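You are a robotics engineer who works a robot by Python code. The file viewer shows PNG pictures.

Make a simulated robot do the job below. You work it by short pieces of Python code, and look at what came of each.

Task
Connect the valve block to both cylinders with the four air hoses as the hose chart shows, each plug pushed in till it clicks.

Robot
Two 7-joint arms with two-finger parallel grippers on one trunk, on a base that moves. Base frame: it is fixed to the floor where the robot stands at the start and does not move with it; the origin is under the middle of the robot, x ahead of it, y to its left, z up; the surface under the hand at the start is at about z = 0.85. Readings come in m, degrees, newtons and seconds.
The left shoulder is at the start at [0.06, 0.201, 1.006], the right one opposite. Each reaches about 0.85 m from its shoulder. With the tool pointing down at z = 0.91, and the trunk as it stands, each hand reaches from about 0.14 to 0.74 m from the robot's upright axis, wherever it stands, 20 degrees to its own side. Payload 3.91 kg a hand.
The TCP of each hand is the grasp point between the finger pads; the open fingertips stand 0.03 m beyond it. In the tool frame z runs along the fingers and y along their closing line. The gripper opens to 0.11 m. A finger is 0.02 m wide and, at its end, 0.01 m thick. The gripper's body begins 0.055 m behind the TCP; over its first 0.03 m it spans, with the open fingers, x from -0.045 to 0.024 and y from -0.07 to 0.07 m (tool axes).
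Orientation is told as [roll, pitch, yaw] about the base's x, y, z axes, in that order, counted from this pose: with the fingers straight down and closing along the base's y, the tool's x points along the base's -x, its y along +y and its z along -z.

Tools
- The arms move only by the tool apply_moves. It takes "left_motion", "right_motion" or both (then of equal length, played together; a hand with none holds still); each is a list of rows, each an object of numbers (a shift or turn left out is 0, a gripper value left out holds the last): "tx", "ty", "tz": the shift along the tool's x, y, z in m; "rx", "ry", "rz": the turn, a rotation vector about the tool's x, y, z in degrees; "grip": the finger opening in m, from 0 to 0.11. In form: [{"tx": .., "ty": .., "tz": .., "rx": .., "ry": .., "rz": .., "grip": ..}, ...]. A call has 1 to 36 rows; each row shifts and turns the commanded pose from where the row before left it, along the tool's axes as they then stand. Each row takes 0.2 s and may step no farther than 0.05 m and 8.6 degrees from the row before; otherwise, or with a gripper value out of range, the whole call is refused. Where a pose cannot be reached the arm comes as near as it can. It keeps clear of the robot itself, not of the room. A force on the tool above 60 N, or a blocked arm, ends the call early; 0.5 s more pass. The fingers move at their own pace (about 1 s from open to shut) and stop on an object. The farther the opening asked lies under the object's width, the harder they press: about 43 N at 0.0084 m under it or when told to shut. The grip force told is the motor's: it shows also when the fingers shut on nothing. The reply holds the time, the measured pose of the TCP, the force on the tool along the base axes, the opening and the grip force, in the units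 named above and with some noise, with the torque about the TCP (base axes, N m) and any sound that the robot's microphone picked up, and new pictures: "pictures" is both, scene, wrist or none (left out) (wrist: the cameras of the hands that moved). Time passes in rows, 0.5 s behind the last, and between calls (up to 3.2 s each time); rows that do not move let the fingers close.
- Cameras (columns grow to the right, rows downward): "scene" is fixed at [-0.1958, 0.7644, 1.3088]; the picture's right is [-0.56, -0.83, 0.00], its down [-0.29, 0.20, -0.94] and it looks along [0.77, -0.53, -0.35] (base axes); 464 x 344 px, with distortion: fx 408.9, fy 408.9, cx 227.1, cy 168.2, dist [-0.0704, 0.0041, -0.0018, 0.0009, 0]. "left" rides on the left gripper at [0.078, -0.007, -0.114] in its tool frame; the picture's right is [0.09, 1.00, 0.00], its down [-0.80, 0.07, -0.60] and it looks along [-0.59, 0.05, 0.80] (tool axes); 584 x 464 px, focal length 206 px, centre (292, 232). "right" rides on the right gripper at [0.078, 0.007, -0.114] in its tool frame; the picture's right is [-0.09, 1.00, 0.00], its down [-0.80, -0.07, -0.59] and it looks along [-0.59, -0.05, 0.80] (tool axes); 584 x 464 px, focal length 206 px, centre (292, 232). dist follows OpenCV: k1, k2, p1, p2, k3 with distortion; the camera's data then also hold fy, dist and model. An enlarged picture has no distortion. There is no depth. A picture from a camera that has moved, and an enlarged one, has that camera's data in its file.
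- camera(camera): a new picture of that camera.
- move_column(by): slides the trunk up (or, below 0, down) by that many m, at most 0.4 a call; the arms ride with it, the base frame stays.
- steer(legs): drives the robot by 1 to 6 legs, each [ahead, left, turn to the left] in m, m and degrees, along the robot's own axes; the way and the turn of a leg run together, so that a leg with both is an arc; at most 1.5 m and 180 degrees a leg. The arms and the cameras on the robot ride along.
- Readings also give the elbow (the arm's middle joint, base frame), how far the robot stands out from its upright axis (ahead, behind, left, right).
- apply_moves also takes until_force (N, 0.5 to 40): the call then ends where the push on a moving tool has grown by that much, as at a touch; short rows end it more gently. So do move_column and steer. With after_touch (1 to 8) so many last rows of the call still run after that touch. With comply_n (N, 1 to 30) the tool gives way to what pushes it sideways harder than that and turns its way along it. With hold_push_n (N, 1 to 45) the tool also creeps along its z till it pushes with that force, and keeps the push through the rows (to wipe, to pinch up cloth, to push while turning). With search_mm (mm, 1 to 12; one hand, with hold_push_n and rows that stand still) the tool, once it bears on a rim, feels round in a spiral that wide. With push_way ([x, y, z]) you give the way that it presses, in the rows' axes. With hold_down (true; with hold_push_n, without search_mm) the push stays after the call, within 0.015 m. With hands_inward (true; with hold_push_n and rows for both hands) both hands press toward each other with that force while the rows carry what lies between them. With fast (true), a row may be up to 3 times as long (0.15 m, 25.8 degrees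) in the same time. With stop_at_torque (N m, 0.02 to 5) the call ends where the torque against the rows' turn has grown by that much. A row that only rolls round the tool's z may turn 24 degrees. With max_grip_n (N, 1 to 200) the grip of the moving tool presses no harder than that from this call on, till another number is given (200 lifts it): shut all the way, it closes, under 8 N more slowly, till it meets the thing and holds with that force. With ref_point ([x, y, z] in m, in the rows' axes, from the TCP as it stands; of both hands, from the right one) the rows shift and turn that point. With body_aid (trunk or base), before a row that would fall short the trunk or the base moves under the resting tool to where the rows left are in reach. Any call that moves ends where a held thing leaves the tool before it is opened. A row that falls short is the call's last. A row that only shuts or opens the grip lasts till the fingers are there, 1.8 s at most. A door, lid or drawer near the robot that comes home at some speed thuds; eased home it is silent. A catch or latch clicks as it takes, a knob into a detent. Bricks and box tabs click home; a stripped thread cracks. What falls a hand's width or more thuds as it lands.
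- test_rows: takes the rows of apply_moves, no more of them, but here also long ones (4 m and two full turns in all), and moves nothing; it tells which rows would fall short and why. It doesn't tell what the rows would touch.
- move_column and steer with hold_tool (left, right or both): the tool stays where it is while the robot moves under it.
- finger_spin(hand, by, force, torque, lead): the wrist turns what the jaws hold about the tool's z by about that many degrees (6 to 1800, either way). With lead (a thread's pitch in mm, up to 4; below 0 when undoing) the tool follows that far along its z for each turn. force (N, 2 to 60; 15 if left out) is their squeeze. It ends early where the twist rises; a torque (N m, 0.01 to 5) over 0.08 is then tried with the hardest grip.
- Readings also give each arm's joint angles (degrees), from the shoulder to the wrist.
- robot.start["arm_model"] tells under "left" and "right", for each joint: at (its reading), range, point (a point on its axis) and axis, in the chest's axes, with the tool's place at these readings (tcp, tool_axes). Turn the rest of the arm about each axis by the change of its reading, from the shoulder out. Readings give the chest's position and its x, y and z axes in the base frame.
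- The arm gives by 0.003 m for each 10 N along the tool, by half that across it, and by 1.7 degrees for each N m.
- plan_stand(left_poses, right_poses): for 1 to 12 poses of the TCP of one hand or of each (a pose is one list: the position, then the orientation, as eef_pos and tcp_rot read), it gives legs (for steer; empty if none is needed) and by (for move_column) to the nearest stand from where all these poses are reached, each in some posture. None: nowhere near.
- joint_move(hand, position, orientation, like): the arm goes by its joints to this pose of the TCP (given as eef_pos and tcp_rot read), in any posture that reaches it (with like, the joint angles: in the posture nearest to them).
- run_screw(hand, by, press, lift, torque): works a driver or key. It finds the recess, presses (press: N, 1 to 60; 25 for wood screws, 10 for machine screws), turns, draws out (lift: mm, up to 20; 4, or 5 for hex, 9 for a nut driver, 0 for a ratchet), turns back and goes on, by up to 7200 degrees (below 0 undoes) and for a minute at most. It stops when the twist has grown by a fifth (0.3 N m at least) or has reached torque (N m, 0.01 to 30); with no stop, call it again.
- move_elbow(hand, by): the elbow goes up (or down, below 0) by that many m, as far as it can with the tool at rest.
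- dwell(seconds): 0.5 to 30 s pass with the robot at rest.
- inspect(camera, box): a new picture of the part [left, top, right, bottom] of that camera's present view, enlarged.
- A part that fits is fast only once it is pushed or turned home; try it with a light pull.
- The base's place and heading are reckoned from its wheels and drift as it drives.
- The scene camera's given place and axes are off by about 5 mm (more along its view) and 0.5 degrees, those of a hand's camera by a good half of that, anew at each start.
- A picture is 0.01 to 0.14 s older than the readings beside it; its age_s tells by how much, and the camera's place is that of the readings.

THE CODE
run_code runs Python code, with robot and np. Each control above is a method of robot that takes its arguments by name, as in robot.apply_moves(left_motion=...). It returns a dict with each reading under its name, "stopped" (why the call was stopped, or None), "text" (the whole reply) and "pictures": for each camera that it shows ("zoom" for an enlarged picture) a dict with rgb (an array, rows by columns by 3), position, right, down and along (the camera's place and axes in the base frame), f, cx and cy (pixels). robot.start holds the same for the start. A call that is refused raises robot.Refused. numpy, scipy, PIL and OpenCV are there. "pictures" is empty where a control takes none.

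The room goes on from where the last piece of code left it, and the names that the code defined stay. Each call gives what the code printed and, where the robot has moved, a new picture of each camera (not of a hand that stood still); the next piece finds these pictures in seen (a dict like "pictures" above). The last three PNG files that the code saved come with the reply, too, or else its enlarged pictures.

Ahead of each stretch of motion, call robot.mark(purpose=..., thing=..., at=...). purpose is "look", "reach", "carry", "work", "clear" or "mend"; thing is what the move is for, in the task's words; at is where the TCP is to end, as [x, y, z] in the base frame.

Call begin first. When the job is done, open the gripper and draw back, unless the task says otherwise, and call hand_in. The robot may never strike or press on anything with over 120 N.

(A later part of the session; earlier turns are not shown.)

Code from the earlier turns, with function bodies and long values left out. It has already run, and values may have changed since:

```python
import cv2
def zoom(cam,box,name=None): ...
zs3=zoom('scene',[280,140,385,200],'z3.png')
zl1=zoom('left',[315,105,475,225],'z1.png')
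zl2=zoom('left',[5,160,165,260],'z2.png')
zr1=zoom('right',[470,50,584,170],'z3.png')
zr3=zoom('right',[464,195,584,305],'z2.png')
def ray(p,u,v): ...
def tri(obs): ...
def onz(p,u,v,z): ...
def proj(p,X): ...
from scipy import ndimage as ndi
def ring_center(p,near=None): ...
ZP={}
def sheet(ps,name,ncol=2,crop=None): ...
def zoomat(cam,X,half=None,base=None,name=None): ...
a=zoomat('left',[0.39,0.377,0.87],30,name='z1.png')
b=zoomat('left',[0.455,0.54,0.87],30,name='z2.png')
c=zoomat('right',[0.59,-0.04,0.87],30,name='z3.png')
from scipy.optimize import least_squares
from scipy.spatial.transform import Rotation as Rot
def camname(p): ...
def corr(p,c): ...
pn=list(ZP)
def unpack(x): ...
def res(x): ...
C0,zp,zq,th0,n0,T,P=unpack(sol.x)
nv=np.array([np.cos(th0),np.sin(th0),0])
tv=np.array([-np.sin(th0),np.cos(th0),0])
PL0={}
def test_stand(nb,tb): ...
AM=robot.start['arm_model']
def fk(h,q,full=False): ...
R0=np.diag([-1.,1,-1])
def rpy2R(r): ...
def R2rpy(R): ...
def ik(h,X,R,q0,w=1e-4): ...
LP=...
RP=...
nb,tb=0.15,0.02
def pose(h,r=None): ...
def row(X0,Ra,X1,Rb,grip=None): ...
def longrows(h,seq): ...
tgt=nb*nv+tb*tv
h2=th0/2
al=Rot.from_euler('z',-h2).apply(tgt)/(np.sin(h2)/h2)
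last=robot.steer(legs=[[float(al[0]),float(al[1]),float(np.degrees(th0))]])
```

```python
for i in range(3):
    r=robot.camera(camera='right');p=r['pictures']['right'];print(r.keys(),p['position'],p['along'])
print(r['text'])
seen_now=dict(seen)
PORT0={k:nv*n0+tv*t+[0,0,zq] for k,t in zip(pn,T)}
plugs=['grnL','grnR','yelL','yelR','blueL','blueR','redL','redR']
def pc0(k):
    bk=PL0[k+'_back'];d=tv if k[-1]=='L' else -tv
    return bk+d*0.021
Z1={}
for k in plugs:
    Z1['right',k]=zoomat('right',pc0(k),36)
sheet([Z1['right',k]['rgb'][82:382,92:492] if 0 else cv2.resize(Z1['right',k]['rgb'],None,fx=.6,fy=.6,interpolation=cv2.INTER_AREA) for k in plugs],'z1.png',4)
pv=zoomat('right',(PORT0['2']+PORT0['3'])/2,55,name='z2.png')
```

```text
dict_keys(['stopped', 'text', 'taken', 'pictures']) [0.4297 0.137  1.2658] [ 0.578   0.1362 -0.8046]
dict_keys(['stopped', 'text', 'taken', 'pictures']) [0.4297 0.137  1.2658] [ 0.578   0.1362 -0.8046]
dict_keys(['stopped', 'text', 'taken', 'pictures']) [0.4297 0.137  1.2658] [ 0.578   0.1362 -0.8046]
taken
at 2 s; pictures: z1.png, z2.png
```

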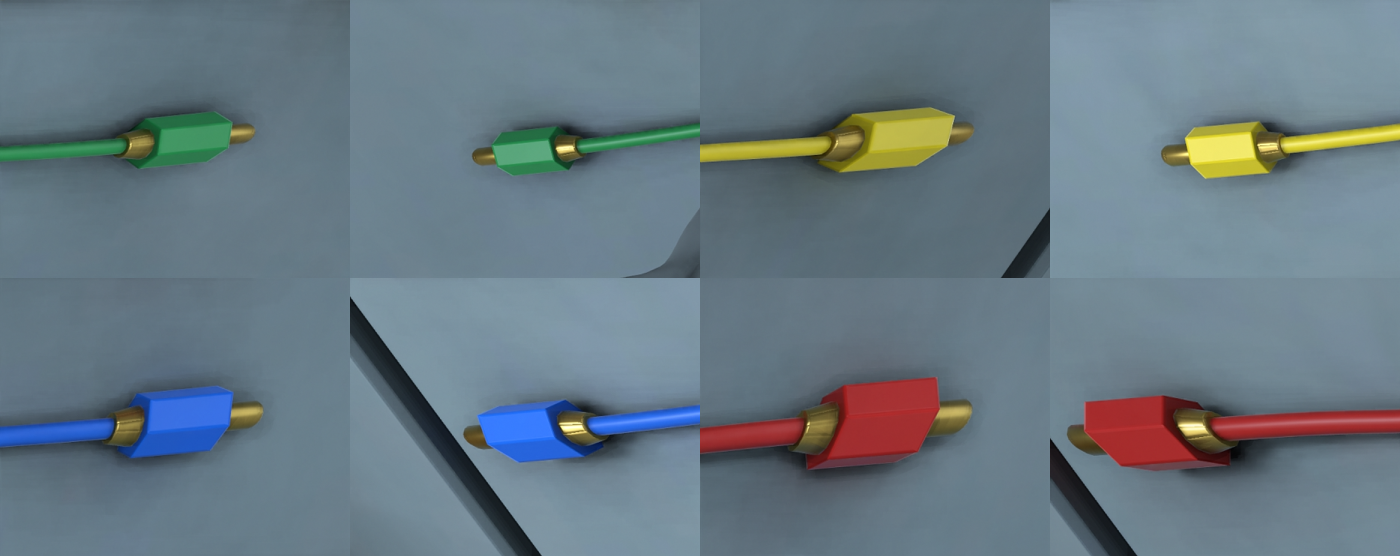

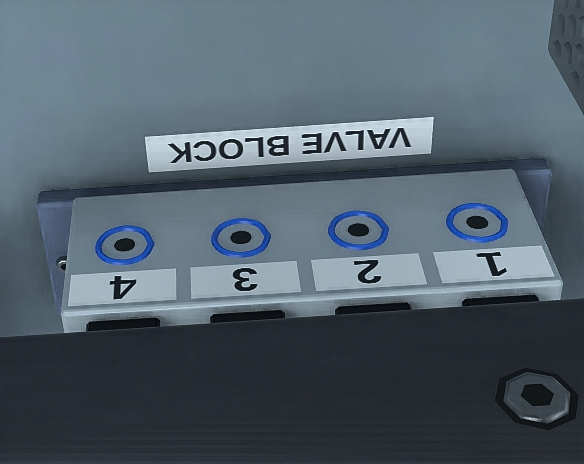

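```python
from scipy.spatial import ConvexHull
DIM=dict(R=0.0102,Lh=0.026,rp=0.004,Lp=0.014,ch=0.0015,rf1=0.0058,rf2=0.004,Lf=0.008,rh=0.003)
def circ(x,r,n=16,ph=0):
    a=np.arange(n)*2*np.pi/n+ph;return np.c_[np.full(n,x),r*np.cos(a),r*np.sin(a)]
def parts(D):
    return [np.vstack([circ(0,D['R'],6),circ(-D['Lh'],D['R'],6)]),
      np.vstack([circ(0,D['rp']),circ(D['Lp']-D['ch'],D['rp']),circ(D['Lp'],D['rp']-D['ch'])]),
      np.vstack([circ(-D['Lh'],D['rf1']),circ(-D['Lh']-D['Lf'],D['rf2'])]),
      np.vstack([circ(-D['Lh']-D['Lf'],D['rh']),circ(-D['Lh']-D['Lf']-0.012,D['rh'])])]
def projN(p,X):
    d=X-p['position'];z=d@p['along']
    return np.c_[p['cx']+p['f']*(d@p['right'])/z,p['cy']+p['f']*(d@p['down'])/z]
def sdpoly(P,V):
    E=np.roll(V,-1,0)-V;L2=(E**2).sum(1)+1e-12
    W=P[:,None]-V[None];t=np.clip((W*E).sum(2)/L2,0,1)
    d=np.linalg.norm(W-t[...,None]*E,axis=2).min(1)
    cr=E[None,:,0]*W[...,1]-E[None,:,1]*W[...,0]
    ins=(cr>=0).all(1)|(cr<=0).all(1)
    return np.where(ins,-d,d)
def hulls(p,X,R,D):
    out=[]
    for Q in parts(D):
        uv=projN(p,X+Q@R.T);out.append(uv[cv2.convexHull(uv.astype(np.float32),returnPoints=False)[:,0]])
    return out
def sdist(p,X,R,D,P):
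    return np.min([sdpoly(P,V) for V in hulls(p,X,R,D)],axis=0)
def fgmask(p,col):
    im=cv2.GaussianBlur(p['rgb'].astype(np.float32),(0,0),0.8)
    r,g,b=im[...,0],im[...,1],im[...,2];s=r+g+b+25
    brass=(r-b)/s>0.015
    m={'grn':(g-np.maximum(r,b))/s>0.075,'blu':(b-r)/s>0.24,'red':(r-g)/s>0.12,'yel':(g-b)/s>0.1}[col]
    if col=='red': brass=brass&((g-b)/s>0.02)
    if col=='yel': brass=brass&(r>g*1.05)
    m=(m|brass).astype(np.uint8)
    m=cv2.morphologyEx(m,cv2.MORPH_CLOSE,np.ones((5,5),np.uint8))
    return ndi.binary_fill_holes(m)
def contour(p,col):
    m=fgmask(p,col).astype(np.float32);m=cv2.GaussianBlur(m,(0,0),1.0)
    up=cv2.resize(m,None,fx=3,fy=3,interpolation=cv2.INTER_LINEAR)>0.5
    cs,_=cv2.findContours(up.astype(np.uint8),cv2.RETR_EXTERNAL,cv2.CHAIN_APPROX_NONE)
    P=np.vstack([c[:,0] for c in cs if len(c)>60]).astype(float);P=(P+0.5)/3-0.5
    H,W=m.shape;return P[(P[:,0]>2)&(P[:,0]<W-3)&(P[:,1]>2)&(P[:,1]<H-3)]
def Rplug(yaw,pitch=0,roll=0): return Rot.from_euler('ZYX',[yaw,pitch,roll]).as_matrix()
def pick(p,X,R,P,tol,D=None,N=90):
    D=D or DIM
    sc_=p['f']/((X-p['position'])@p['along'])
    hs=hulls(p,X,R,D);d=np.array([sdpoly(P,V) for V in hs])
    ok=(np.abs(d.min(0))<tol*sc_)&(np.argmin(d,0)<3)
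    Q=P[ok]
    return Q[np.linspace(0,len(Q)-1,min(N,len(Q))).astype(int)] if len(Q) else Q,sc_
def fit1(p,col,X,yaw,tols=(0.012,0.005,0.002,0.001),P=None):
    P=contour(p,col) if P is None else P
    v=np.array([X[0],X[1],yaw]);z=X[2]
    for tol in tols:
        Q,s=pick(p,np.r_[v[:2],z],Rplug(v[2]),P,tol)
        f=lambda w:np.r_[sdist(p,np.r_[w[:2],z],Rplug(w[2]),DIM,Q)/s*1000,(w[2]-yaw)*2]
        so=least_squares(f,v,loss='soft_l1',f_scale=tol*200,x_scale=[.001,.001,.03]);v=so.x
    return np.r_[v[:2],z],v[2],Q,np.sqrt(np.mean(so.fun**2))
def overlay(p,X,R,Q=None,D=None,pad=25,size=(350,270)):
    im=p['rgb'].copy();hs=hulls(p,X,R,D or DIM)
    A=np.vstack(hs[:3]);c=(A.min(0)+A.max(0))/2;ext=(A.max(0)-A.min(0))+2*pad
    k=min(size[0]/ext[0],size[1]/ext[1])
    M=np.array([[k,0,size[0]/2-k*c[0]],[0,k,size[1]/2-k*c[1]]])
    im=cv2.warpAffine(im,M,size,flags=cv2.INTER_LINEAR)
    T_=lambda V:np.round((V*k+M[:,2])*16).astype(np.int32)
    for V in hs[:3]:cv2.polylines(im,[T_(V)],True,(255,255,255),1,cv2.LINE_AA,4)
    if Q is not None:
        for q in T_(Q):cv2.circle(im,tuple(int(i) for i in q),16,(255,0,255),-1,cv2.LINE_AA,4)
    return im
for k in ['grnL','yelL','blueL','redL']: Z1['left',k]=zoomat('left',pc0(k),36)
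for k in ['grnL','yelL','blueL','redL','grnR','yelR']: Z1['scene',k]=zoomat('scene',pc0(k),30)
VIEWS=[(c_,1,k,p) for (c_,k),p in Z1.items()]
VIEWS+=[('left',0,'blueL',a),('left',0,'grnL',b),('right',0,'yelR',c),('left',0,'redL',zl1),('left',0,'yelL',zl1),('left',0,'redR',zl2),('left',0,'blueR',zl2),('right',0,'redL',zr1),('right',0,'blueL',zr1),('scene',0,'redR',zs3),('scene',0,'blueR',zs3)]
OB=[];tl=[]
for cam,ep,k,p in VIEWS:
    q=corr(p,C0['scene']) if cam=='scene' else p
    yaw=th0+(np.pi/2 if k[-1]=='L' else -np.pi/2)
    X=pc0(k)+Rplug(yaw)[:,0]*0.013
    X,yw,Q,e=fit1(q,k[:3],X,yaw)
    OB.append((cam,ep,k,p,Q,X,yw));tl.append(overlay(q,X,Rplug(yw),Q,size=(260,190)))
    print(cam,ep,k,round(X@nv,4),round(X@tv,4),round(np.degrees(yw-yaw),1),round(e,2))
sheet(tl,'z1.png',5)
```

```text
right 1 grnL 0.6027 0.3772 1.6 0.36
right 1 grnR 0.6208 -0.3003 1.4 0.35
right 1 yelL 0.5454 0.4486 0.4 0.58
right 1 yelR 0.5475 -0.2293 0.1 0.57
right 1 blueL 0.4887 0.2466 0.0 0.42
right 1 blueR 0.4885 -0.4315 -0.2 0.5
right 1 redL 0.4241 0.2485 -1.0 0.42
right 1 redR 0.4121 -0.4294 -3.1 0.49
left 1 grnL 0.604 0.3791 1.2 0.23
left 1 yelL 0.5475 0.45 0.1 0.43
left 1 blueL 0.4903 0.2498 -0.4 0.45
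left 1 redL 0.4265 0.2518 -1.2 0.45
scene 1 grnL 0.6021 0.3781 1.6 0.37
scene 1 yelL 0.5457 0.4496 0.5 0.47
scene 1 blueL 0.4881 0.2484 0.5 0.4
scene 1 redL 0.4236 0.2509 -0.9 0.38
scene 1 grnR 0.6181 -0.3031 5.0 0.55
scene 1 yelR 0.5451 -0.2305 3.3 0.54
left 0 blueL 0.488 0.2483 -0.4 0.31
left 0 grnL 0.6022 0.3775 0.7 0.23
right 0 yelR 0.5413 -0.2315 -0.4 0.33
left 0 redL 0.4237 0.2504 -1.1 0.29
left 0 yelL 0.5461 0.4485 -1.8 0.48
left 0 redR 0.4066 -0.4224 -5.3 0.52
left 0 blueR 0.4827 -0.4259 -1.0 0.49
right 0 redL 0.4209 0.2474 -1.4 0.47
right 0 blueL 0.4858 0.2452 -1.2 0.38
scene 0 redR 0.4082 -0.4325 1.5 0.5
scene 0 blueR 0.4852 -0.4343 4.7 0.57
at 2 s; pictures: z1.png
```

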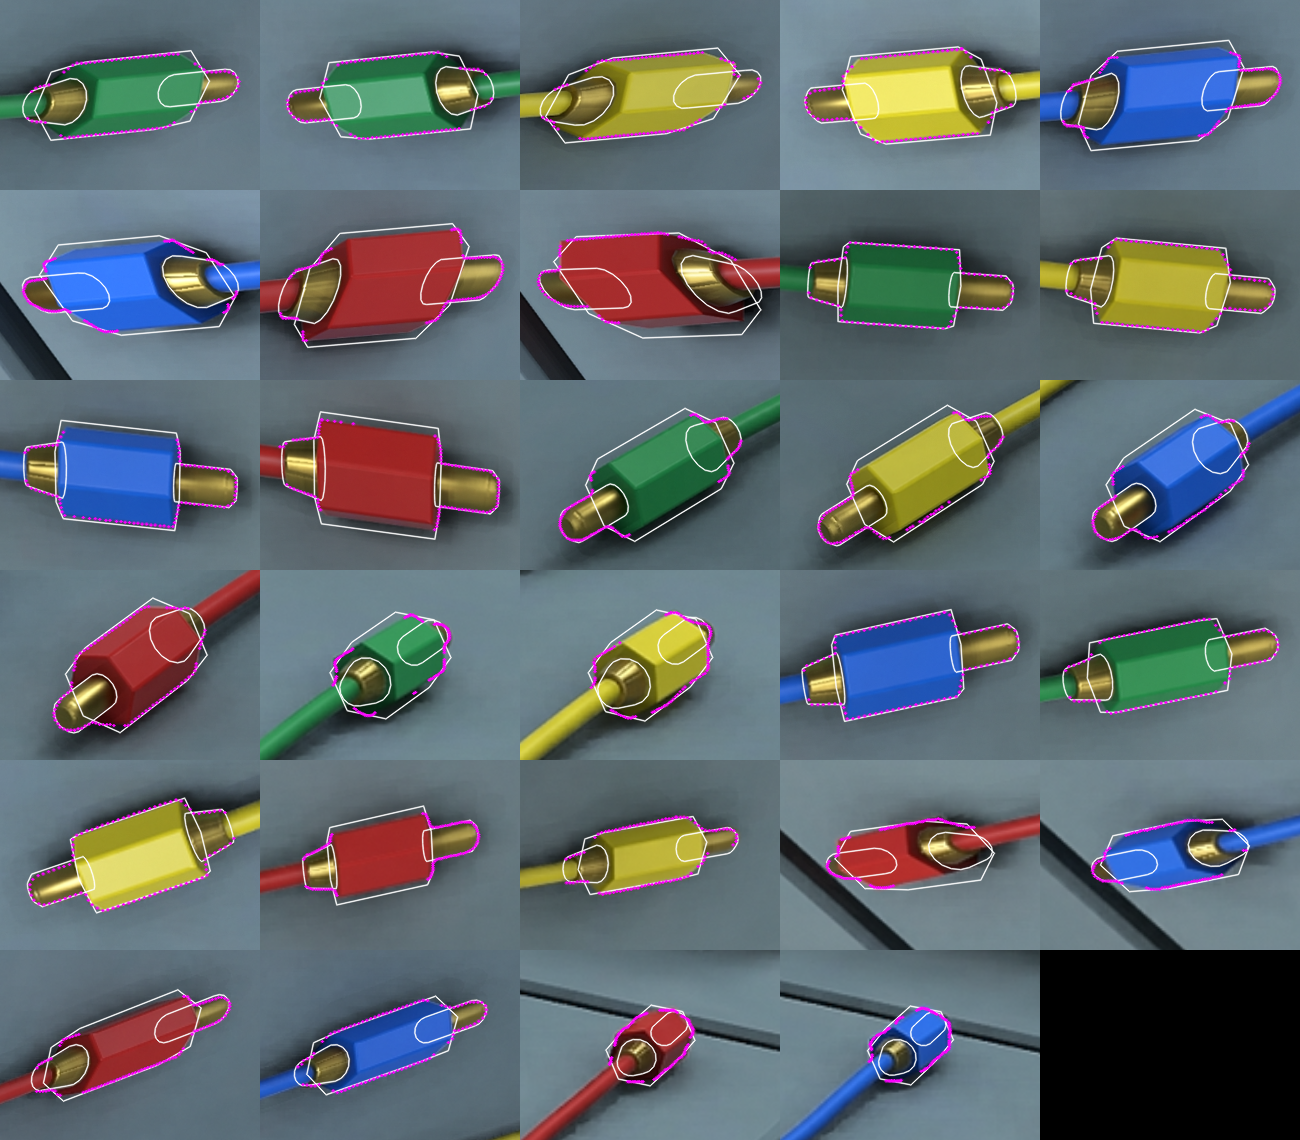

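```python
def parts(D):
    ph=D.get('ph',np.pi/6)
    return [np.vstack([circ(0,D['R'],6,ph),circ(-D['Lh'],D['R'],6,ph)]),
      np.vstack([circ(0,D['rp']),circ(D['Lp']-D['ch'],D['rp']),circ(D['Lp'],D['rp']-D['ch'])]),
      np.vstack([circ(-D['Lh'],D['rf1']),circ(-D['Lh']-D['Lf'],D['rf2'])]),
      np.vstack([circ(-D['Lh']-D['Lf'],D['rh']),circ(-D['Lh']-D['Lf']-0.012,D['rh'])])]
DIM.update(R=0.0095,Lh=0.025)
OB=[];tl=[]
for cam,ep,k,p in VIEWS:
    q=corr(p,C0['scene']) if cam=='scene' else p
    yaw=th0+(np.pi/2 if k[-1]=='L' else -np.pi/2)
    X=pc0(k)+Rplug(yaw)[:,0]*0.013
    X,yw,Q,e=fit1(q,k[:3],X,yaw,tols=(0.012,0.005,0.002,0.0015))
    OB.append((cam,ep,k,p,Q,X,yw));tl.append(overlay(q,X,Rplug(yw),Q,size=(260,190)))
    print(cam,ep,k,round(X@nv,4),round(X@tv,4),round(np.degrees(yw-yaw),1),round(e,2))
sheet(tl,'z1.png',5)
```

```text
right 1 grnL 0.6026 0.3769 1.5 0.31
right 1 grnR 0.6208 -0.3 1.8 0.31
right 1 yelL 0.5453 0.4483 0.9 0.43
right 1 yelR 0.5475 -0.2291 0.3 0.35
right 1 blueL 0.4886 0.2463 0.3 0.43
right 1 blueR 0.4886 -0.4313 -0.3 0.43
right 1 redL 0.424 0.2482 -1.1 0.43
right 1 redR 0.4114 -0.4296 -1.1 0.43
left 1 grnL 0.6039 0.3788 1.1 0.21
left 1 yelL 0.5474 0.4497 -0.1 0.31
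left 1 blueL 0.4904 0.2495 -0.3 0.19
left 1 redL 0.4264 0.2516 -1.5 0.31
scene 1 grnL 0.6021 0.3779 1.1 0.42
scene 1 yelL 0.5452 0.4496 0.3 0.4
scene 1 blueL 0.4877 0.2484 -0.5 0.35
scene 1 redL 0.4236 0.2507 -1.3 0.26
scene 1 grnR 0.6175 -0.3022 2.3 0.47
scene 1 yelR 0.5441 -0.229 1.7 0.43
left 0 blueL 0.4879 0.248 -0.4 0.17
left 0 grnL 0.6023 0.3773 0.8 0.31
right 0 yelR 0.5416 -0.2311 0.1 0.3
left 0 redL 0.4237 0.2503 -1.1 0.46
left 0 yelL 0.5456 0.4483 -0.3 0.38
left 0 redR 0.4062 -0.423 0.3 0.64
left 0 blueR 0.4828 -0.4261 0.2 0.43
right 0 redL 0.4213 0.2473 -1.3 0.53
right 0 blueL 0.4855 0.2449 -0.5 0.31
scene 0 redR 0.4079 -0.4321 0.9 0.4
scene 0 blueR 0.4844 -0.4338 0.6 0.48
at 2 s; pictures: z1.png
```

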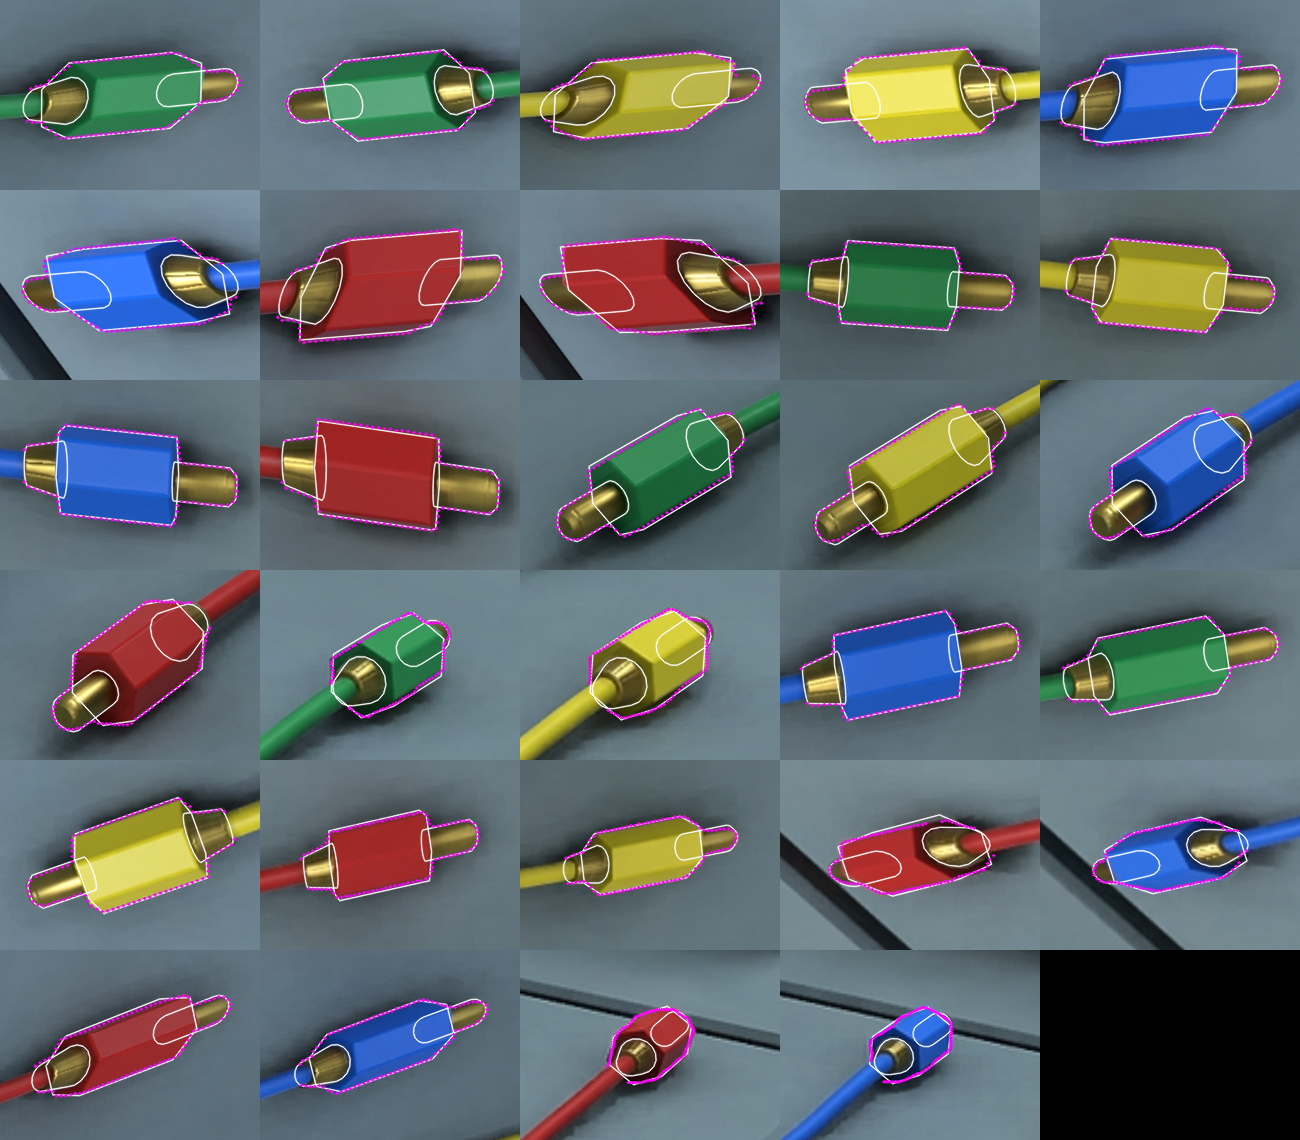

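```python
def mcorr(p,c):
    B=np.c_[p['right'],p['down'],p['along']]
    U,_,Vt=np.linalg.svd(B);B=U@Vt
    q=dict(p);q['position']=np.array(p['position'])+B@c[:3]
    B2=B@Rot.from_rotvec(c[3:]).as_matrix()
    q['right'],q['down'],q['along']=B2.T;return q
def drift(p,d):
    q=dict(p);R=Rplug(d[2]);q['position']=R@p['position']+[d[0],d[1],0]
    for k in('right','down','along'):q[k]=R@p[k]
    return q
POB=[('scene',1,k,p,np.array(o[2:4])) for k,(p,o) in ZP.items()]+[('right',0,'UP',zr3,np.array([259.2,205.7]))]
def port_obs(cam,k,X=None,half=30,ep=1,tol=45):
    X=PORT0[k] if X is None else X
    p=zoomat(cam,X,half);uv=proj(p,X);o=ring_center(p,uv)
    if o and np.hypot(o[0][2]-uv[0],o[0][3]-uv[1])<tol: return (cam,ep,k,p,np.array(o[0][2:4]))
tl=[]
for cam,k in[('right',k) for k in('1','2','3','4','SHUT','DOWN')]+[('left','OPEN'),('left','SHUT')]:
    o=port_obs(cam,k)
    if o:
        POB.append(o);im=o[3]['rgb'].copy();cv2.drawMarker(im,tuple(int(round(v)) for v in o[4]),(255,0,255),0,10);tl.append(im[112:352,142:442])
    print(cam,k,o and o[4])
sheet(tl,'z1.png',4)
dk=['R','Lh','rp','Lp','rf1','rf2','Lf']
def unpack2(x):
    G={'C':{k:x[6*i:6*i+6] for i,k in enumerate(['scene','left','right'])},'dr':x[18:21],'zp':x[21],'zq':x[22],'th':x[23],'n0':x[24],'T':dict(zip(pn,x[25:33]))}
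    G['D']=dict(DIM,**dict(zip(dk,x[33:40])));G['P']=dict(zip(plugs,x[40:64].reshape(8,3)))
    G['nv']=np.array([np.cos(G['th']),np.sin(G['th']),0]);G['tv']=np.array([-np.sin(G['th']),np.cos(G['th']),0])
    G['port']={k:G['nv']*G['n0']+G['tv']*t+[0,0,G['zq']] for k,t in G['T'].items()}
    return G
def cam_true(G,cam,ep,p):
    q=mcorr(p,G['C'][cam])
    return drift(q,G['dr']) if(ep==0 and cam!='scene') else q
def res2(x):
    G=unpack2(x);r=[]
    for cam,ep,k,p,Q,_,_ in OB:
        q=cam_true(G,cam,ep,p);v=G['P'][k];X=np.r_[v[:2],G['zp']]
        s=q['f']/((X-q['position'])@q['along'])
        r.append(sdist(q,X,Rplug(v[2]),G['D'],Q[::2])/s/0.0008)
    for cam,ep,k,p,uv in POB:
        q=cam_true(G,cam,ep,p);X=G['port'][k];s=q['f']/((X-q['position'])@q['along'])
        r.append((proj(q,X)-uv)/s/0.00025)
    for k,s in(('scene',1),('left',.6),('right',.6)):
        r.append(G['C'][k][:3]/(0.004*s));r.append(G['C'][k][3:]/np.radians(0.4*s))
    r.append(G['dr']/[.004,.004,.01])
    return np.concatenate(r)
P0=[]
for k in plugs:
    o=[o for o in OB if o[2]==k and o[0]=='right' and o[1]==1][0];P0+= [o[5][0],o[5][1],o[6]]
xg=np.r_[np.zeros(21),zp,zq,th0,n0,T,[DIM[k] for k in dk],P0]
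import time;t0=time.time()
def solve2():
    global xg,G,SD
    so=least_squares(res2,xg,x_scale=0.001,loss='soft_l1',max_nfev=15);xg=so.x;G=unpack2(xg)
    SD=np.sqrt(np.diag(np.linalg.inv(so.jac.T@so.jac)))
    print('cost',so.cost,len(so.fun))
    for k in('C','dr','zp','zq','n0','T','D'):print(k,G[k])
    print('th',np.degrees(G['th']),'sd',SD[:25])
    for k,v in G['P'].items():print(k,round(v[:2]@G['nv'][:2],4),round(v[:2]@G['tv'][:2],4),round(np.degrees(v[2]-G['th']),1))
solve2();print(time.time()-t0)
```

```text
right 1 [303.3562 234.5277]
right 2 [304.5814 234.7227]
right 3 [306.1137 234.8658]
right 4 [308.0559 234.8853]
right SHUT [314.4799 235.3807]
right DOWN [300.7886 233.2053]
left OPEN None
left SHUT None
cost 185.4309895429305 1356
C {'scene': array([ 0.0032,  0.0023,  0.0014, -0.005 ,  0.0017, -0.0005]), 'left': array([-0.0014, -0.0001, -0.0023, -0.0003, -0.0015, -0.0019]), 'right': array([ 0.0002, -0.0003, -0.0002, -0.0016, -0.0009,  0.0015])}
dr [0.004  0.0004 0.0043]
zp 0.8655128729682812
zq 0.9063571941933567
n0 0.7474703809003121
T {'DOWN': np.float64(0.3752735387117926), 'UP': np.float64(0.21648756163651456), '1': np.float64(0.1029761866270693), '2': np.float64(0.05326370398249896), '3': np.float64(0.0037795250004746066), '4': np.float64(-0.0459556014127967), 'SHUT': np.float64(-0.17089305338514654), 'OPEN': np.float64(-0.2726024044929372)}
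D {'R': np.float64(0.009422775610535934), 'Lh': np.float64(0.025536540417200892), 'rp': np.float64(0.0036828295702878086), 'Lp': np.float64(0.014021443209606481), 'ch': 0.0015, 'rf1': np.float64(0.0054994013897109555), 'rf2': np.float64(0.004366729838365121), 'Lf': np.float64(0.007904196897007202), 'rh': 0.003}
th 18.125125969394634 sd [0.0027 0.0023 0.0038 0.001  0.0026 0.0013 0.0018 0.0017 0.0019 0.0025 0.0018 0.0023 0.0021 0.0018 0.0019 0.0016 0.0017 0.0022 0.0008 0.001  0.0006
 0.003  0.0028 0.003  0.0028]
grnL 0.6047 0.3761 91.3
grnR 0.6201 -0.3027 -88.4
yelL 0.5476 0.4477 90.7
yelR 0.5468 -0.2313 -89.9
blueL 0.4902 0.2461 90.1
blueR 0.487 -0.4333 -90.4
redL 0.4257 0.2483 88.8
redR 0.4099 -0.4309 -91.2
37.63176202774048
at 2 s; pictures: z1.png
```

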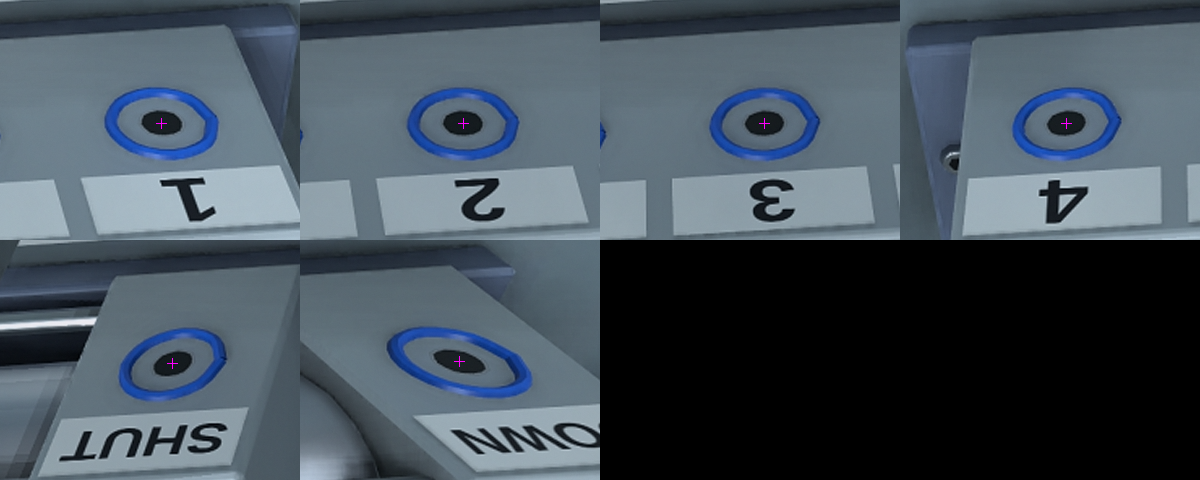

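```python
DIM.update({k:float(G['D'][k]) for k in dk})
def B(n,t,z): return G['nv']*n+G['tv']*t+np.array([0,0,z])
def NT(X): return np.array([X@G['nv'],X@G['tv'],X[2]])
def Rdown(yaw): return Rplug(yaw)@R0
CH=np.array(last['chest position']);CA=np.array(last['chest axes']).T
def ikw(h,X,R,q0,w=1e-3): return ik(h,CA.T@(X-CH),CA.T@R,np.array(q0,float),w)
def fkw(h,q):
    X,A,pp=fk(h,q,True);return CA@X+CH,CA@A,[CA@p+CH for p in pp]
BACK=0.0155
def grasp_pose(k,dz=0):
    v=G['P'][k];R=Rplug(v[2]);X=np.r_[v[:2],G['zp']]-R[:,0]*BACK
    return X+[0,0,0.0235+dz],Rdown(v[2])
Xr,Rr=grasp_pose('grnR',0.075)
qn=np.array(last['right_joint angles'])
for seed in([0,30,-15,95,-15,55,80],[30,30,20,95,-15,55,80],[-20,30,-20,95,-15,55,80],[10,25,10,100,-15,55,80]):
    q,e=ikw('right',Xr,Rr,seed);print(np.round(q),e,NT(fkw('right',q)[2][3]))
    for s in np.linspace(0,1,7):
        X,A,pp=fkw('right',qn+(q-qn)*s);print('   ',NT(X),np.round(R2rpy(A)),NT(pp[3]))
```

```text
[ -5.  22. -15.  92. -16.  64.  86.] 1.4598456391941142e-06 [ 0.3388 -0.2778  1.3045]
    [ 0.5267 -0.0106  1.1534] [-0.  0. 18.] [ 0.2204 -0.0537  1.319 ]
    [ 0.5178 -0.0844  1.2234] [  9. -12.  -0.] [ 0.1691 -0.1191  1.3355]
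    [ 0.5228 -0.1683  1.2418] [ 21. -10. -19.] [ 0.1517 -0.1924  1.3385]
    [ 0.5483 -0.2373  1.2066] [ 26.  -1. -35.] [ 0.1694 -0.2572  1.3328]
    [ 0.5831 -0.2751  1.1324] [ 21.   8. -48.] [ 0.2158 -0.2988  1.3232]
    [ 0.6094 -0.2854  1.0429] [ 10.   9. -61.] [ 0.2777 -0.3069  1.3133]
    [ 0.6197 -0.2872  0.964 ] [  0.   0. -70.] [ 0.3388 -0.2778  1.3045]
[ 19.  22.  17.  92. -28.  68.  96.] 3.8923432876046706e-06 [ 0.3334 -0.3273  1.2862]
    [ 0.5267 -0.0106  1.1534] [-0.  0. 18.] [ 0.2204 -0.0537  1.319 ]
    [ 0.5226 -0.0825  1.2088] [ 6. -9. -0.] [ 0.1812 -0.1168  1.3364]
    [ 0.5281 -0.1606  1.2237] [ 15. -10. -19.] [ 0.1669 -0.1856  1.3411]
    [ 0.5479 -0.2284  1.1966] [ 19.  -4. -36.] [ 0.1791 -0.2499  1.3355]
    [ 0.5769 -0.2725  1.135 ] [ 16.   3. -50.] [ 0.2156 -0.2999  1.3228]
    [ 0.604  -0.2896  1.0523] [  8.   5. -62.] [ 0.2701 -0.3274  1.3056]
    [ 0.6197 -0.2872  0.964 ] [  0.   0. -70.] [ 0.3334 -0.3273  1.2862]
[-13.  23. -26.  92. -11.  63.  83.] 1.2622572409672732e-06 [ 0.342  -0.2595  1.3085]
    [ 0.5267 -0.0106  1.1534] [-0.  0. 18.] [ 0.2204 -0.0537  1.319 ]
    [ 0.5161 -0.0858  1.2284] [ 11. -12.  -0.] [ 0.1654 -0.1211  1.3354]
    [ 0.5214 -0.172   1.2467] [ 24. -10. -19.] [ 0.1481 -0.197   1.3377]
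    [ 0.5498 -0.2409  1.207 ] [ 28.   1. -34.] [ 0.1693 -0.2623  1.3316]
    [ 0.5865 -0.2752  1.1274] [ 22.  10. -48.] [ 0.22   -0.3001  1.3227]
    [ 0.6116 -0.283   1.0363] [ 10.  11. -60.] [ 0.2841 -0.2998  1.3146]
    [ 0.6197 -0.2872  0.964 ] [  0.  -0. -70.] [ 0.342  -0.2595  1.3085]
[  9.  21.   3.  92. -23.  66.  92.] 2.702419514973526e-06 [ 0.3351 -0.3062  1.2954]
    [ 0.5267 -0.0106  1.1534] [-0.  0. 18.] [ 0.2204 -0.0537  1.319 ]
    [ 0.5207 -0.083   1.215 ] [  8. -10.  -0.] [ 0.1759 -0.1171  1.336 ]
    [ 0.5258 -0.1633  1.232 ] [ 18. -10. -19.] [ 0.1597 -0.1872  1.34  ]
    [ 0.5477 -0.2318  1.2022] [ 22.  -3. -36.] [ 0.1736 -0.2514  1.3346]
    [ 0.579  -0.2738  1.1358] [ 18.   5. -49.] [ 0.2138 -0.2981  1.3235]
    [ 0.6062 -0.2882  1.0499] [  9.   6. -61.] [ 0.2716 -0.318   1.3098]
    [ 0.6197 -0.2872  0.964 ] [  0.   0. -70.] [ 0.3351 -0.3062  1.2954]
at 2 s; pictures: none, as the robot has not moved
```

```python
from scipy.spatial.transform import Slerp
def mount(h):
    s=1 if h=='left' else -1;a=np.radians(5)*s;pt=np.radians(36.5)
    Rz=Rplug(-a)
    Bm=Rz@np.c_[[0,1,0],[-np.cos(pt),0,-np.sin(pt)],[-np.sin(pt),0,np.cos(pt)]]
    return Rz@np.array([0.078,0,-0.114]),Bm
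def tool_from_cam(h,p):
    m,Bm=mount(h);Bc=np.c_[p['right'],p['down'],p['along']];U,_,Vt=np.linalg.svd(Bc);R=U@Vt@Bm.T
    return np.array(p['position'])-R@m,R
def tool(h): return tool_from_cam(h,robot.camera(camera=h)['pictures'][h])
LOG=[]
def log(r):
    global last
    last=r
    for h in('left','right'):
        X,R=tool(h);Xe,Re=pose(h,r);LOG.append((h,R.T@(Xe-X),Rot.from_matrix(R.T@Re).as_rotvec()))
def show(r,hs=('left','right')):
    print('t',r['t'],'stopped',r['stopped'])
    for h in hs:
        X,R=tool(h);F=np.array(r[h+'_wrist_force'])
        print(h,'ntz',NT(X),'rpy',np.round(R2rpy(Rplug(-G['th'])@R),2),'F',np.round(NT(F),1),'M',np.round(NT(np.array(r[h+'_moment'])),2),'open',r[h+'_opening'],r[h+'_grip_force'],r[h+'_joint angles'])
    for l in r['text'].split('\n'):
        if not l.startswith(('left_','right_','t:','trunk','robot x','stands','chest')):print('  >',l)
def ease(N):
    u=np.linspace(0,1,N+1)[1:];return 0.5*u+0.5*(3*u**2-2*u**3)
def rows_of(X,R,poses,grips=None):
    out=[]
    for i,(X1,R1) in enumerate(poses):
        out.append(row(X,R,X1,R1,None if grips is None else grips[i]));X,R=X1,R1
    return out
def bez(P,u):
    P=[np.array(p,float) for p in P]
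    while len(P)>1:P=[(1-u)*a+u*b for a,b in zip(P[:-1],P[1:])]
    return P[0]
def path(X,R,X1,R1,N,via=(),rot=(0,1)):
    sl=Slerp([0,1],Rot.from_matrix([R,R1]))
    return [(bez([X,*via,X1],u),sl(np.clip((u-rot[0])/(rot[1]-rot[0]),0,1)).as_matrix()) for u in ease(N)]
def maxstep(rows):
    return max(np.linalg.norm([r.get(k,0) for k in('tx','ty','tz')]) for r in rows),max(np.linalg.norm([r.get(k,0) for k in('rx','ry','rz')]) for r in rows)
def fl(X):return [round(float(v),4) for v in X]
log(last);print(LOG)
Xl,Rl=grasp_pose('grnL',0.05)
X,R=tool('left');rowsL=rows_of(X,R,path(X,R,Xl,Rl,15,via=[Xl+[0,0,0.1]]),[0.04]*15);print(maxstep(rowsL),robot.test_rows(left_motion=rowsL)['text'])
robot.mark(purpose='reach',thing='green hose, right plug',at=fl(Xr))
r=robot.joint_move(hand='right',position=fl(Xr),orientation=fl(R2rpy(Rr)),like=[19,22,17,92,-28,68,96]);log(r);show(r)
robot.mark(purpose='reach',thing='green hose, left plug',at=fl(Xl))
r=robot.apply_moves(left_motion=rowsL);log(r);show(r)
print(NT(Xl),NT(Xr))
```

```text
[('left', array([-0.0011,  0.0015,  0.0005]), array([-0.0021,  0.0005,  0.0007])), ('right', array([ 0.    ,  0.0014, -0.0007]), array([0.0013, 0.0004, 0.0018]))]
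(np.float64(0.021496224387028355), np.float64(7.595350764244825)) every row is in reach
t 5.5 stopped None
left ntz [0.4983 0.2991 1.1498] rpy [-0.01  0.16  0.19] F [-0.1  0.1 -0.1] M [0.   0.01 0.  ] open 0.1098 0.1 [-2.0, -3.6, 6.9, 90.3, -19.4, 96.1, 7.3]
right ntz [ 0.6192 -0.2889  0.9638] rpy [ -0.07   0.24 -88.62] F [-0.1 -0.3  0.6] M [-0.01 -0.03  0.  ] open 0.1098 0.1 [17.3, 21.6, 14.3, 92.5, -27.2, 67.4, 95.3]
t 9.5 stopped None
left ntz [0.6051 0.3612 0.94  ] rpy [ 0.14  0.02 91.24] F [-0.7 -0.1  1.2] M [0.01 0.02 0.02] open 0.0396 0.1 [4.1, 21.1, -10.0, 95.1, -18.4, 60.7, 86.3]
right ntz [ 0.6192 -0.2887  0.9639] rpy [ -0.06   0.24 -88.62] F [ 0.3  0.3 -0.5] M [0.02 0.06 0.  ] open 0.1098 0.1 [17.3, 21.5, 14.3, 92.6, -27.1, 67.4, 95.3]
  > left joints allow a turn about the tool's z of: [280.0, -150.0]
[0.605  0.3606 0.939 ] [ 0.6197 -0.2872  0.964 ]
at 10 s; pictures: scene, right, left
```

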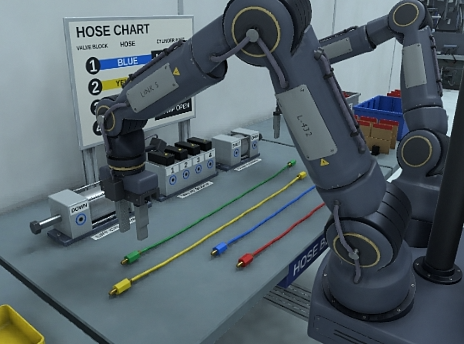

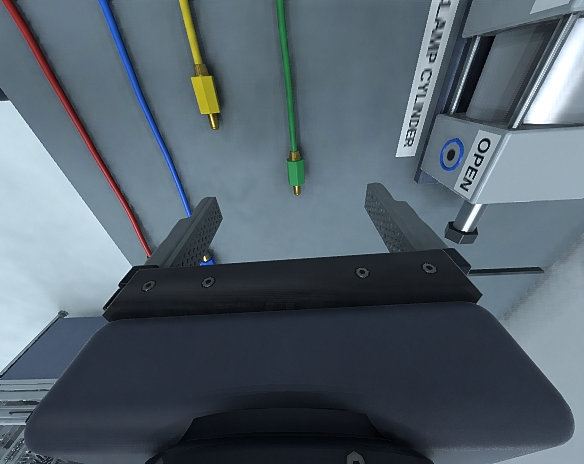

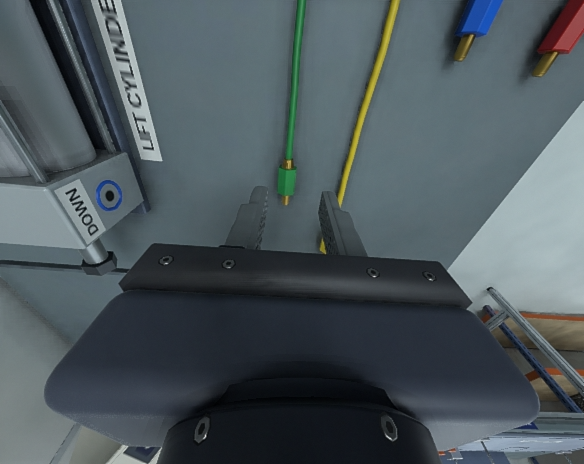

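```python
for l in LOG:print(l[0],l[1],np.degrees(l[2]))
def now():
    global seen_now
    seen_now={c_:robot.camera(camera=c_)['pictures'][c_] for c_ in('scene','left','right')}
now()
tl=[]
def add_plug(cam,k,half=45):
    v=G['P'][k];X=np.r_[v[:2],G['zp']]
    p=zoomat(cam,X-Rplug(v[2])[:,0]*0.01,half);q=cam_true(G,cam,1,p)
    X,yw,Q,e=fit1(q,k[:3],X,v[2],tols=(0.008,0.004,0.002,0.001))
    print(cam,k,NT(X),NT(np.r_[v[:2],0]),round(np.degrees(yw-G['th']),1),round(e,2))
    tl.append(overlay(q,X,Rplug(yw),Q))
    return (cam,1,k,p,Q,X,yw)
new=[add_plug('left','grnL'),add_plug('right','grnR'),add_plug('right','yelR',55)]
newp=[port_obs('left','DOWN',G['port']['DOWN'],45),port_obs('right','OPEN',G['port']['OPEN'],45)]
for o in newp: print(o[2],o[4],proj(cam_true(G,o[0],1,o[3]),G['port'][o[2]]))
sheet(tl,'z1.png',3)
zfl=zoom('left',[225,165,375,265],'z2.png')
```

```text
left [-0.0011  0.0015  0.0005] [-0.1198  0.0266  0.0388]
right [ 0.      0.0014 -0.0007] [0.0727 0.0245 0.1038]
left [-0.0012 -0.0002  0.0002] [-0.1074  0.0369  0.1135]
right [ 0.001   0.0007 -0.0014] [ 0.0328  0.0611 -0.092 ]
left [ 0.0001 -0.0001 -0.0006] [ 0.0427 -0.0169 -0.0363]
right [ 0.001   0.0006 -0.0014] [ 0.0384  0.0605 -0.0979]
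left grnL [0.6116 0.3736 0.8655] [0.6047 0.3761 0.    ] 91.3 0.26
right grnR [ 0.6234 -0.3012  0.8655] [ 0.6201 -0.3027  0.    ] -88.8 0.25
right yelR [ 0.5503 -0.2295  0.8655] [ 0.5468 -0.2313  0.    ] -90.2 0.28
DOWN [279.3624 210.7521] [323.067  233.7622]
Traceback (most recent call last):
  File "code20", line 17, in <module>
    for o in newp: print(o[2],o[4],proj(cam_true(G,o[0],1,o[3]),G['port'][o[2]]))
                         ~^^^
TypeError: 'NoneType' object is not subscriptable
at 10 s; pictures: 113_zoom.png, 114_zoom.png, 115_zoom.png
```

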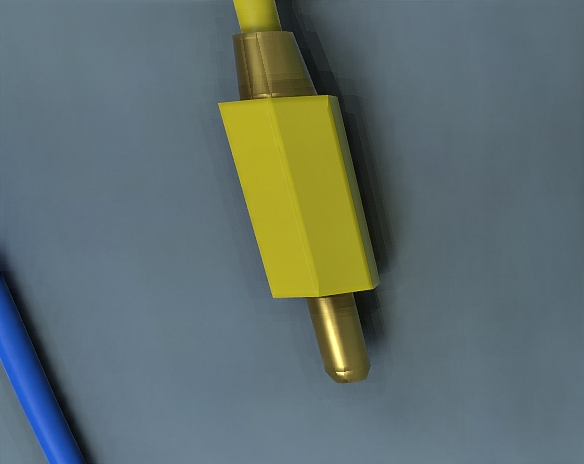

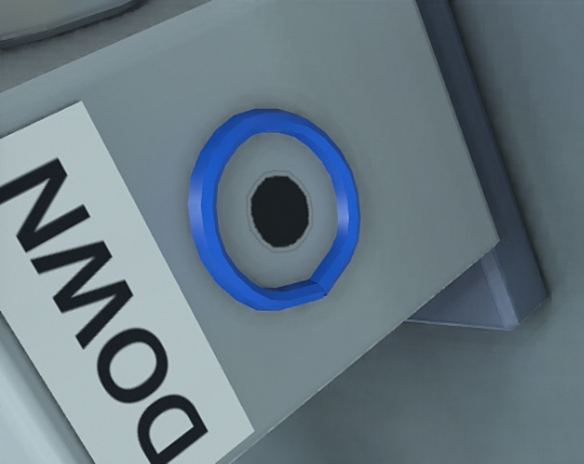

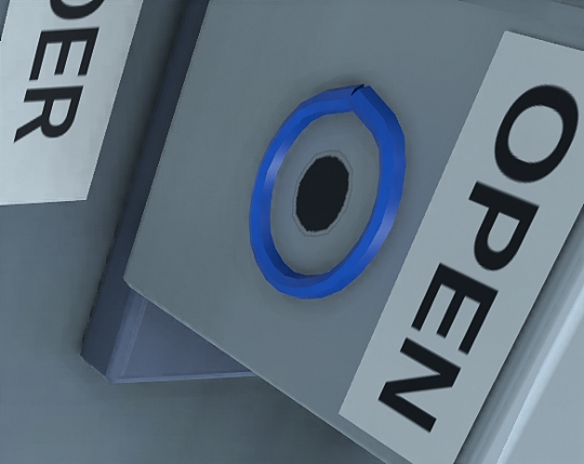

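```python
newp=[port_obs('left','DOWN',G['port']['DOWN'],45,tol=90),port_obs('right','OPEN',G['port']['OPEN'],45,tol=90)]
for o in newp: print(o[2],o[4],proj(cam_true(G,o[0],1,o[3]),G['port'][o[2]]))
OB+=new;POB+=newp
solve2()
def report():
    for cam,ep,k,p,Q,X0_,yw in OB:
        q=cam_true(G,cam,ep,p);v=G['P'][k];X=np.r_[v[:2],G['zp']]
        X1,y1,_,e=fit1(q,k[:3],X,v[2],tols=(0.004,),P=Q);print(cam,ep,k,np.round(NT(X1-X)[:2]*1000,1),round(np.degrees(y1-v[2]),1),round(e,2))
    for cam,ep,k,p,uv in POB:
        q=cam_true(G,cam,ep,p);X=G['port'][k];s=q['f']/((X-q['position'])@q['along']);print(cam,ep,k,np.round((proj(q,X)-uv)/s*1000,2))
DIM.update({k:float(G['D'][k]) for k in dk});report()
zfl=zoom('left',[225,165,375,265],'z1.png')
zfr=zoom('right',[160,160,430,290],'z2.png')
```

```text
DOWN [279.3649 210.7693] [323.067  233.7622]
OPEN [321.6297 193.2248] [291.2496 230.852 ]
cost 180.05784818146788 1495
C {'scene': array([-0.0003,  0.0006, -0.0037, -0.0076,  0.0017, -0.0011]), 'left': array([ 0.0005,  0.0031, -0.0001,  0.0009, -0.003 ,  0.    ]), 'right': array([ 0.0011,  0.0018,  0.0016, -0.0021, -0.0024,  0.0024])}
dr [0.003  0.0001 0.0052]
zp 0.8628235580176914
zq 0.9037840117584696
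n0 0.7525351708072341
T {'DOWN': np.float64(0.38014752560260984), 'UP': np.float64(0.21968280837196155), '1': np.float64(0.10578567691822742), '2': np.float64(0.05588776264963059), '3': np.float64(0.006027992236458628), '4': np.float64(-0.04394407034249755), 'SHUT': np.float64(-0.16882597132822363), 'OPEN': np.float64(-0.2695280768834561)}
D {'R': np.float64(0.009487101919974584), 'Lh': np.float64(0.025813069650407947), 'rp': np.float64(0.00369974399136434), 'Lp': np.float64(0.014014194995486078), 'ch': 0.0015, 'rf1': np.float64(0.005536103473118739), 'rf2': np.float64(0.004382134411706283), 'Lf': np.float64(0.007901265286632129), 'rh': 0.003}
th 17.94082108106964 sd [0.0008 0.0019 0.0012 0.0009 0.0009 0.0008 0.0004 0.0013 0.0015 0.0022 0.0009 0.0009 0.0003 0.0012 0.0016 0.0012 0.0006 0.0007 0.0002 0.0004 0.0005
 0.0019 0.002  0.001  0.0003]
grnL 0.6081 0.3805 91.5
grnR 0.6249 -0.3029 -88.2
yelL 0.5505 0.4524 90.8
yelR 0.551 -0.231 -89.7
blueL 0.493 0.2493 90.2
blueR 0.4911 -0.4346 -90.2
redL 0.4281 0.2514 88.9
redR 0.4134 -0.4323 -90.9
right 1 grnL [-0.   0.3] -0.2 0.25
right 1 grnR [-0.   0.3] -0.1 0.23
right 1 yelL [0.  0.3] -0.4 0.4
right 1 yelR [0.1 0.3] -0.2 0.3
right 1 blueL [-0.1 -0. ] -0.2 0.44
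right 1 blueR [-0.   0.1] -0.2 0.41
right 1 redL [-0.3 -0.1] -0.2 0.43
right 1 redR [-0.1 -0. ] -0.3 0.41
left 1 grnL [ 0.  -0.5] -0.3 0.16
left 1 yelL [ 0.5 -0.6] -0.9 0.26
left 1 blueL [ 0.2 -0.2] -0.4 0.28
left 1 redL [ 0.2 -0.1] -0.5 0.39
scene 1 grnL [ 0.2 -0.2] -0.2 0.36
scene 1 yelL [ 0.1 -0. ] -0.7 0.33
scene 1 blueL [-0.2  0.1] -0.2 0.31
scene 1 redL [-0.   0.1] 0.0 0.25
scene 1 grnR [ 0.1 -0. ] 1.0 0.42
scene 1 yelR [0.  0.7] 1.7 0.37
left 0 blueL [0.1 0.7] -0.3 0.13
left 0 grnL [-0.1  0.6] -0.3 0.24
right 0 yelR [ 0.2 -0.5] 0.0 0.17
left 0 redL [0.1 0.6] 0.1 0.4
left 0 yelL [-0.1  0.2] -0.8 0.32
left 0 redR [-0. -0.] 0.7 0.53
left 0 blueR [ 0.1 -0.5] 0.7 0.37
right 0 redL [ 0.2 -0.6] -0.1 0.45
right 0 blueL [ 0.1 -0.6] -0.7 0.27
scene 0 redR [ 0.9 -0.8] 2.2 0.38
scene 0 blueR [0.2 0.1] 1.2 0.44
left 1 grnL [ 0.2 -0.1] -0.2 0.26
right 1 grnR [-0.  -0.3] -0.5 0.27
right 1 yelR [-0.1  0.1] -0.3 0.26
scene 1 DOWN [0.1 0. ]
scene 1 UP [ 0.8 -0.3]
scene 1 1 [-0.08 -0.03]
scene 1 2 [-0.13  0.03]
scene 1 3 [-0.06  0.06]
scene 1 4 [-0.14  0.14]
scene 1 SHUT [-0.31  0.31]
scene 1 OPEN [0.01 0.02]
right 0 UP [ 0.2  -0.21]
right 1 1 [-0.06 -0.06]
right 1 2 [-0.1 -0. ]
right 1 3 [-0.07  0.  ]
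right 1 4 [-0.14  0.03]
right 1 SHUT [-0.24  0.06]
right 1 DOWN [ 0.1  -0.14]
left 1 DOWN [-1.71  0.15]
right 1 OPEN [-0.05 -0.01]
at 10 s; pictures: z1.png, z2.png
```

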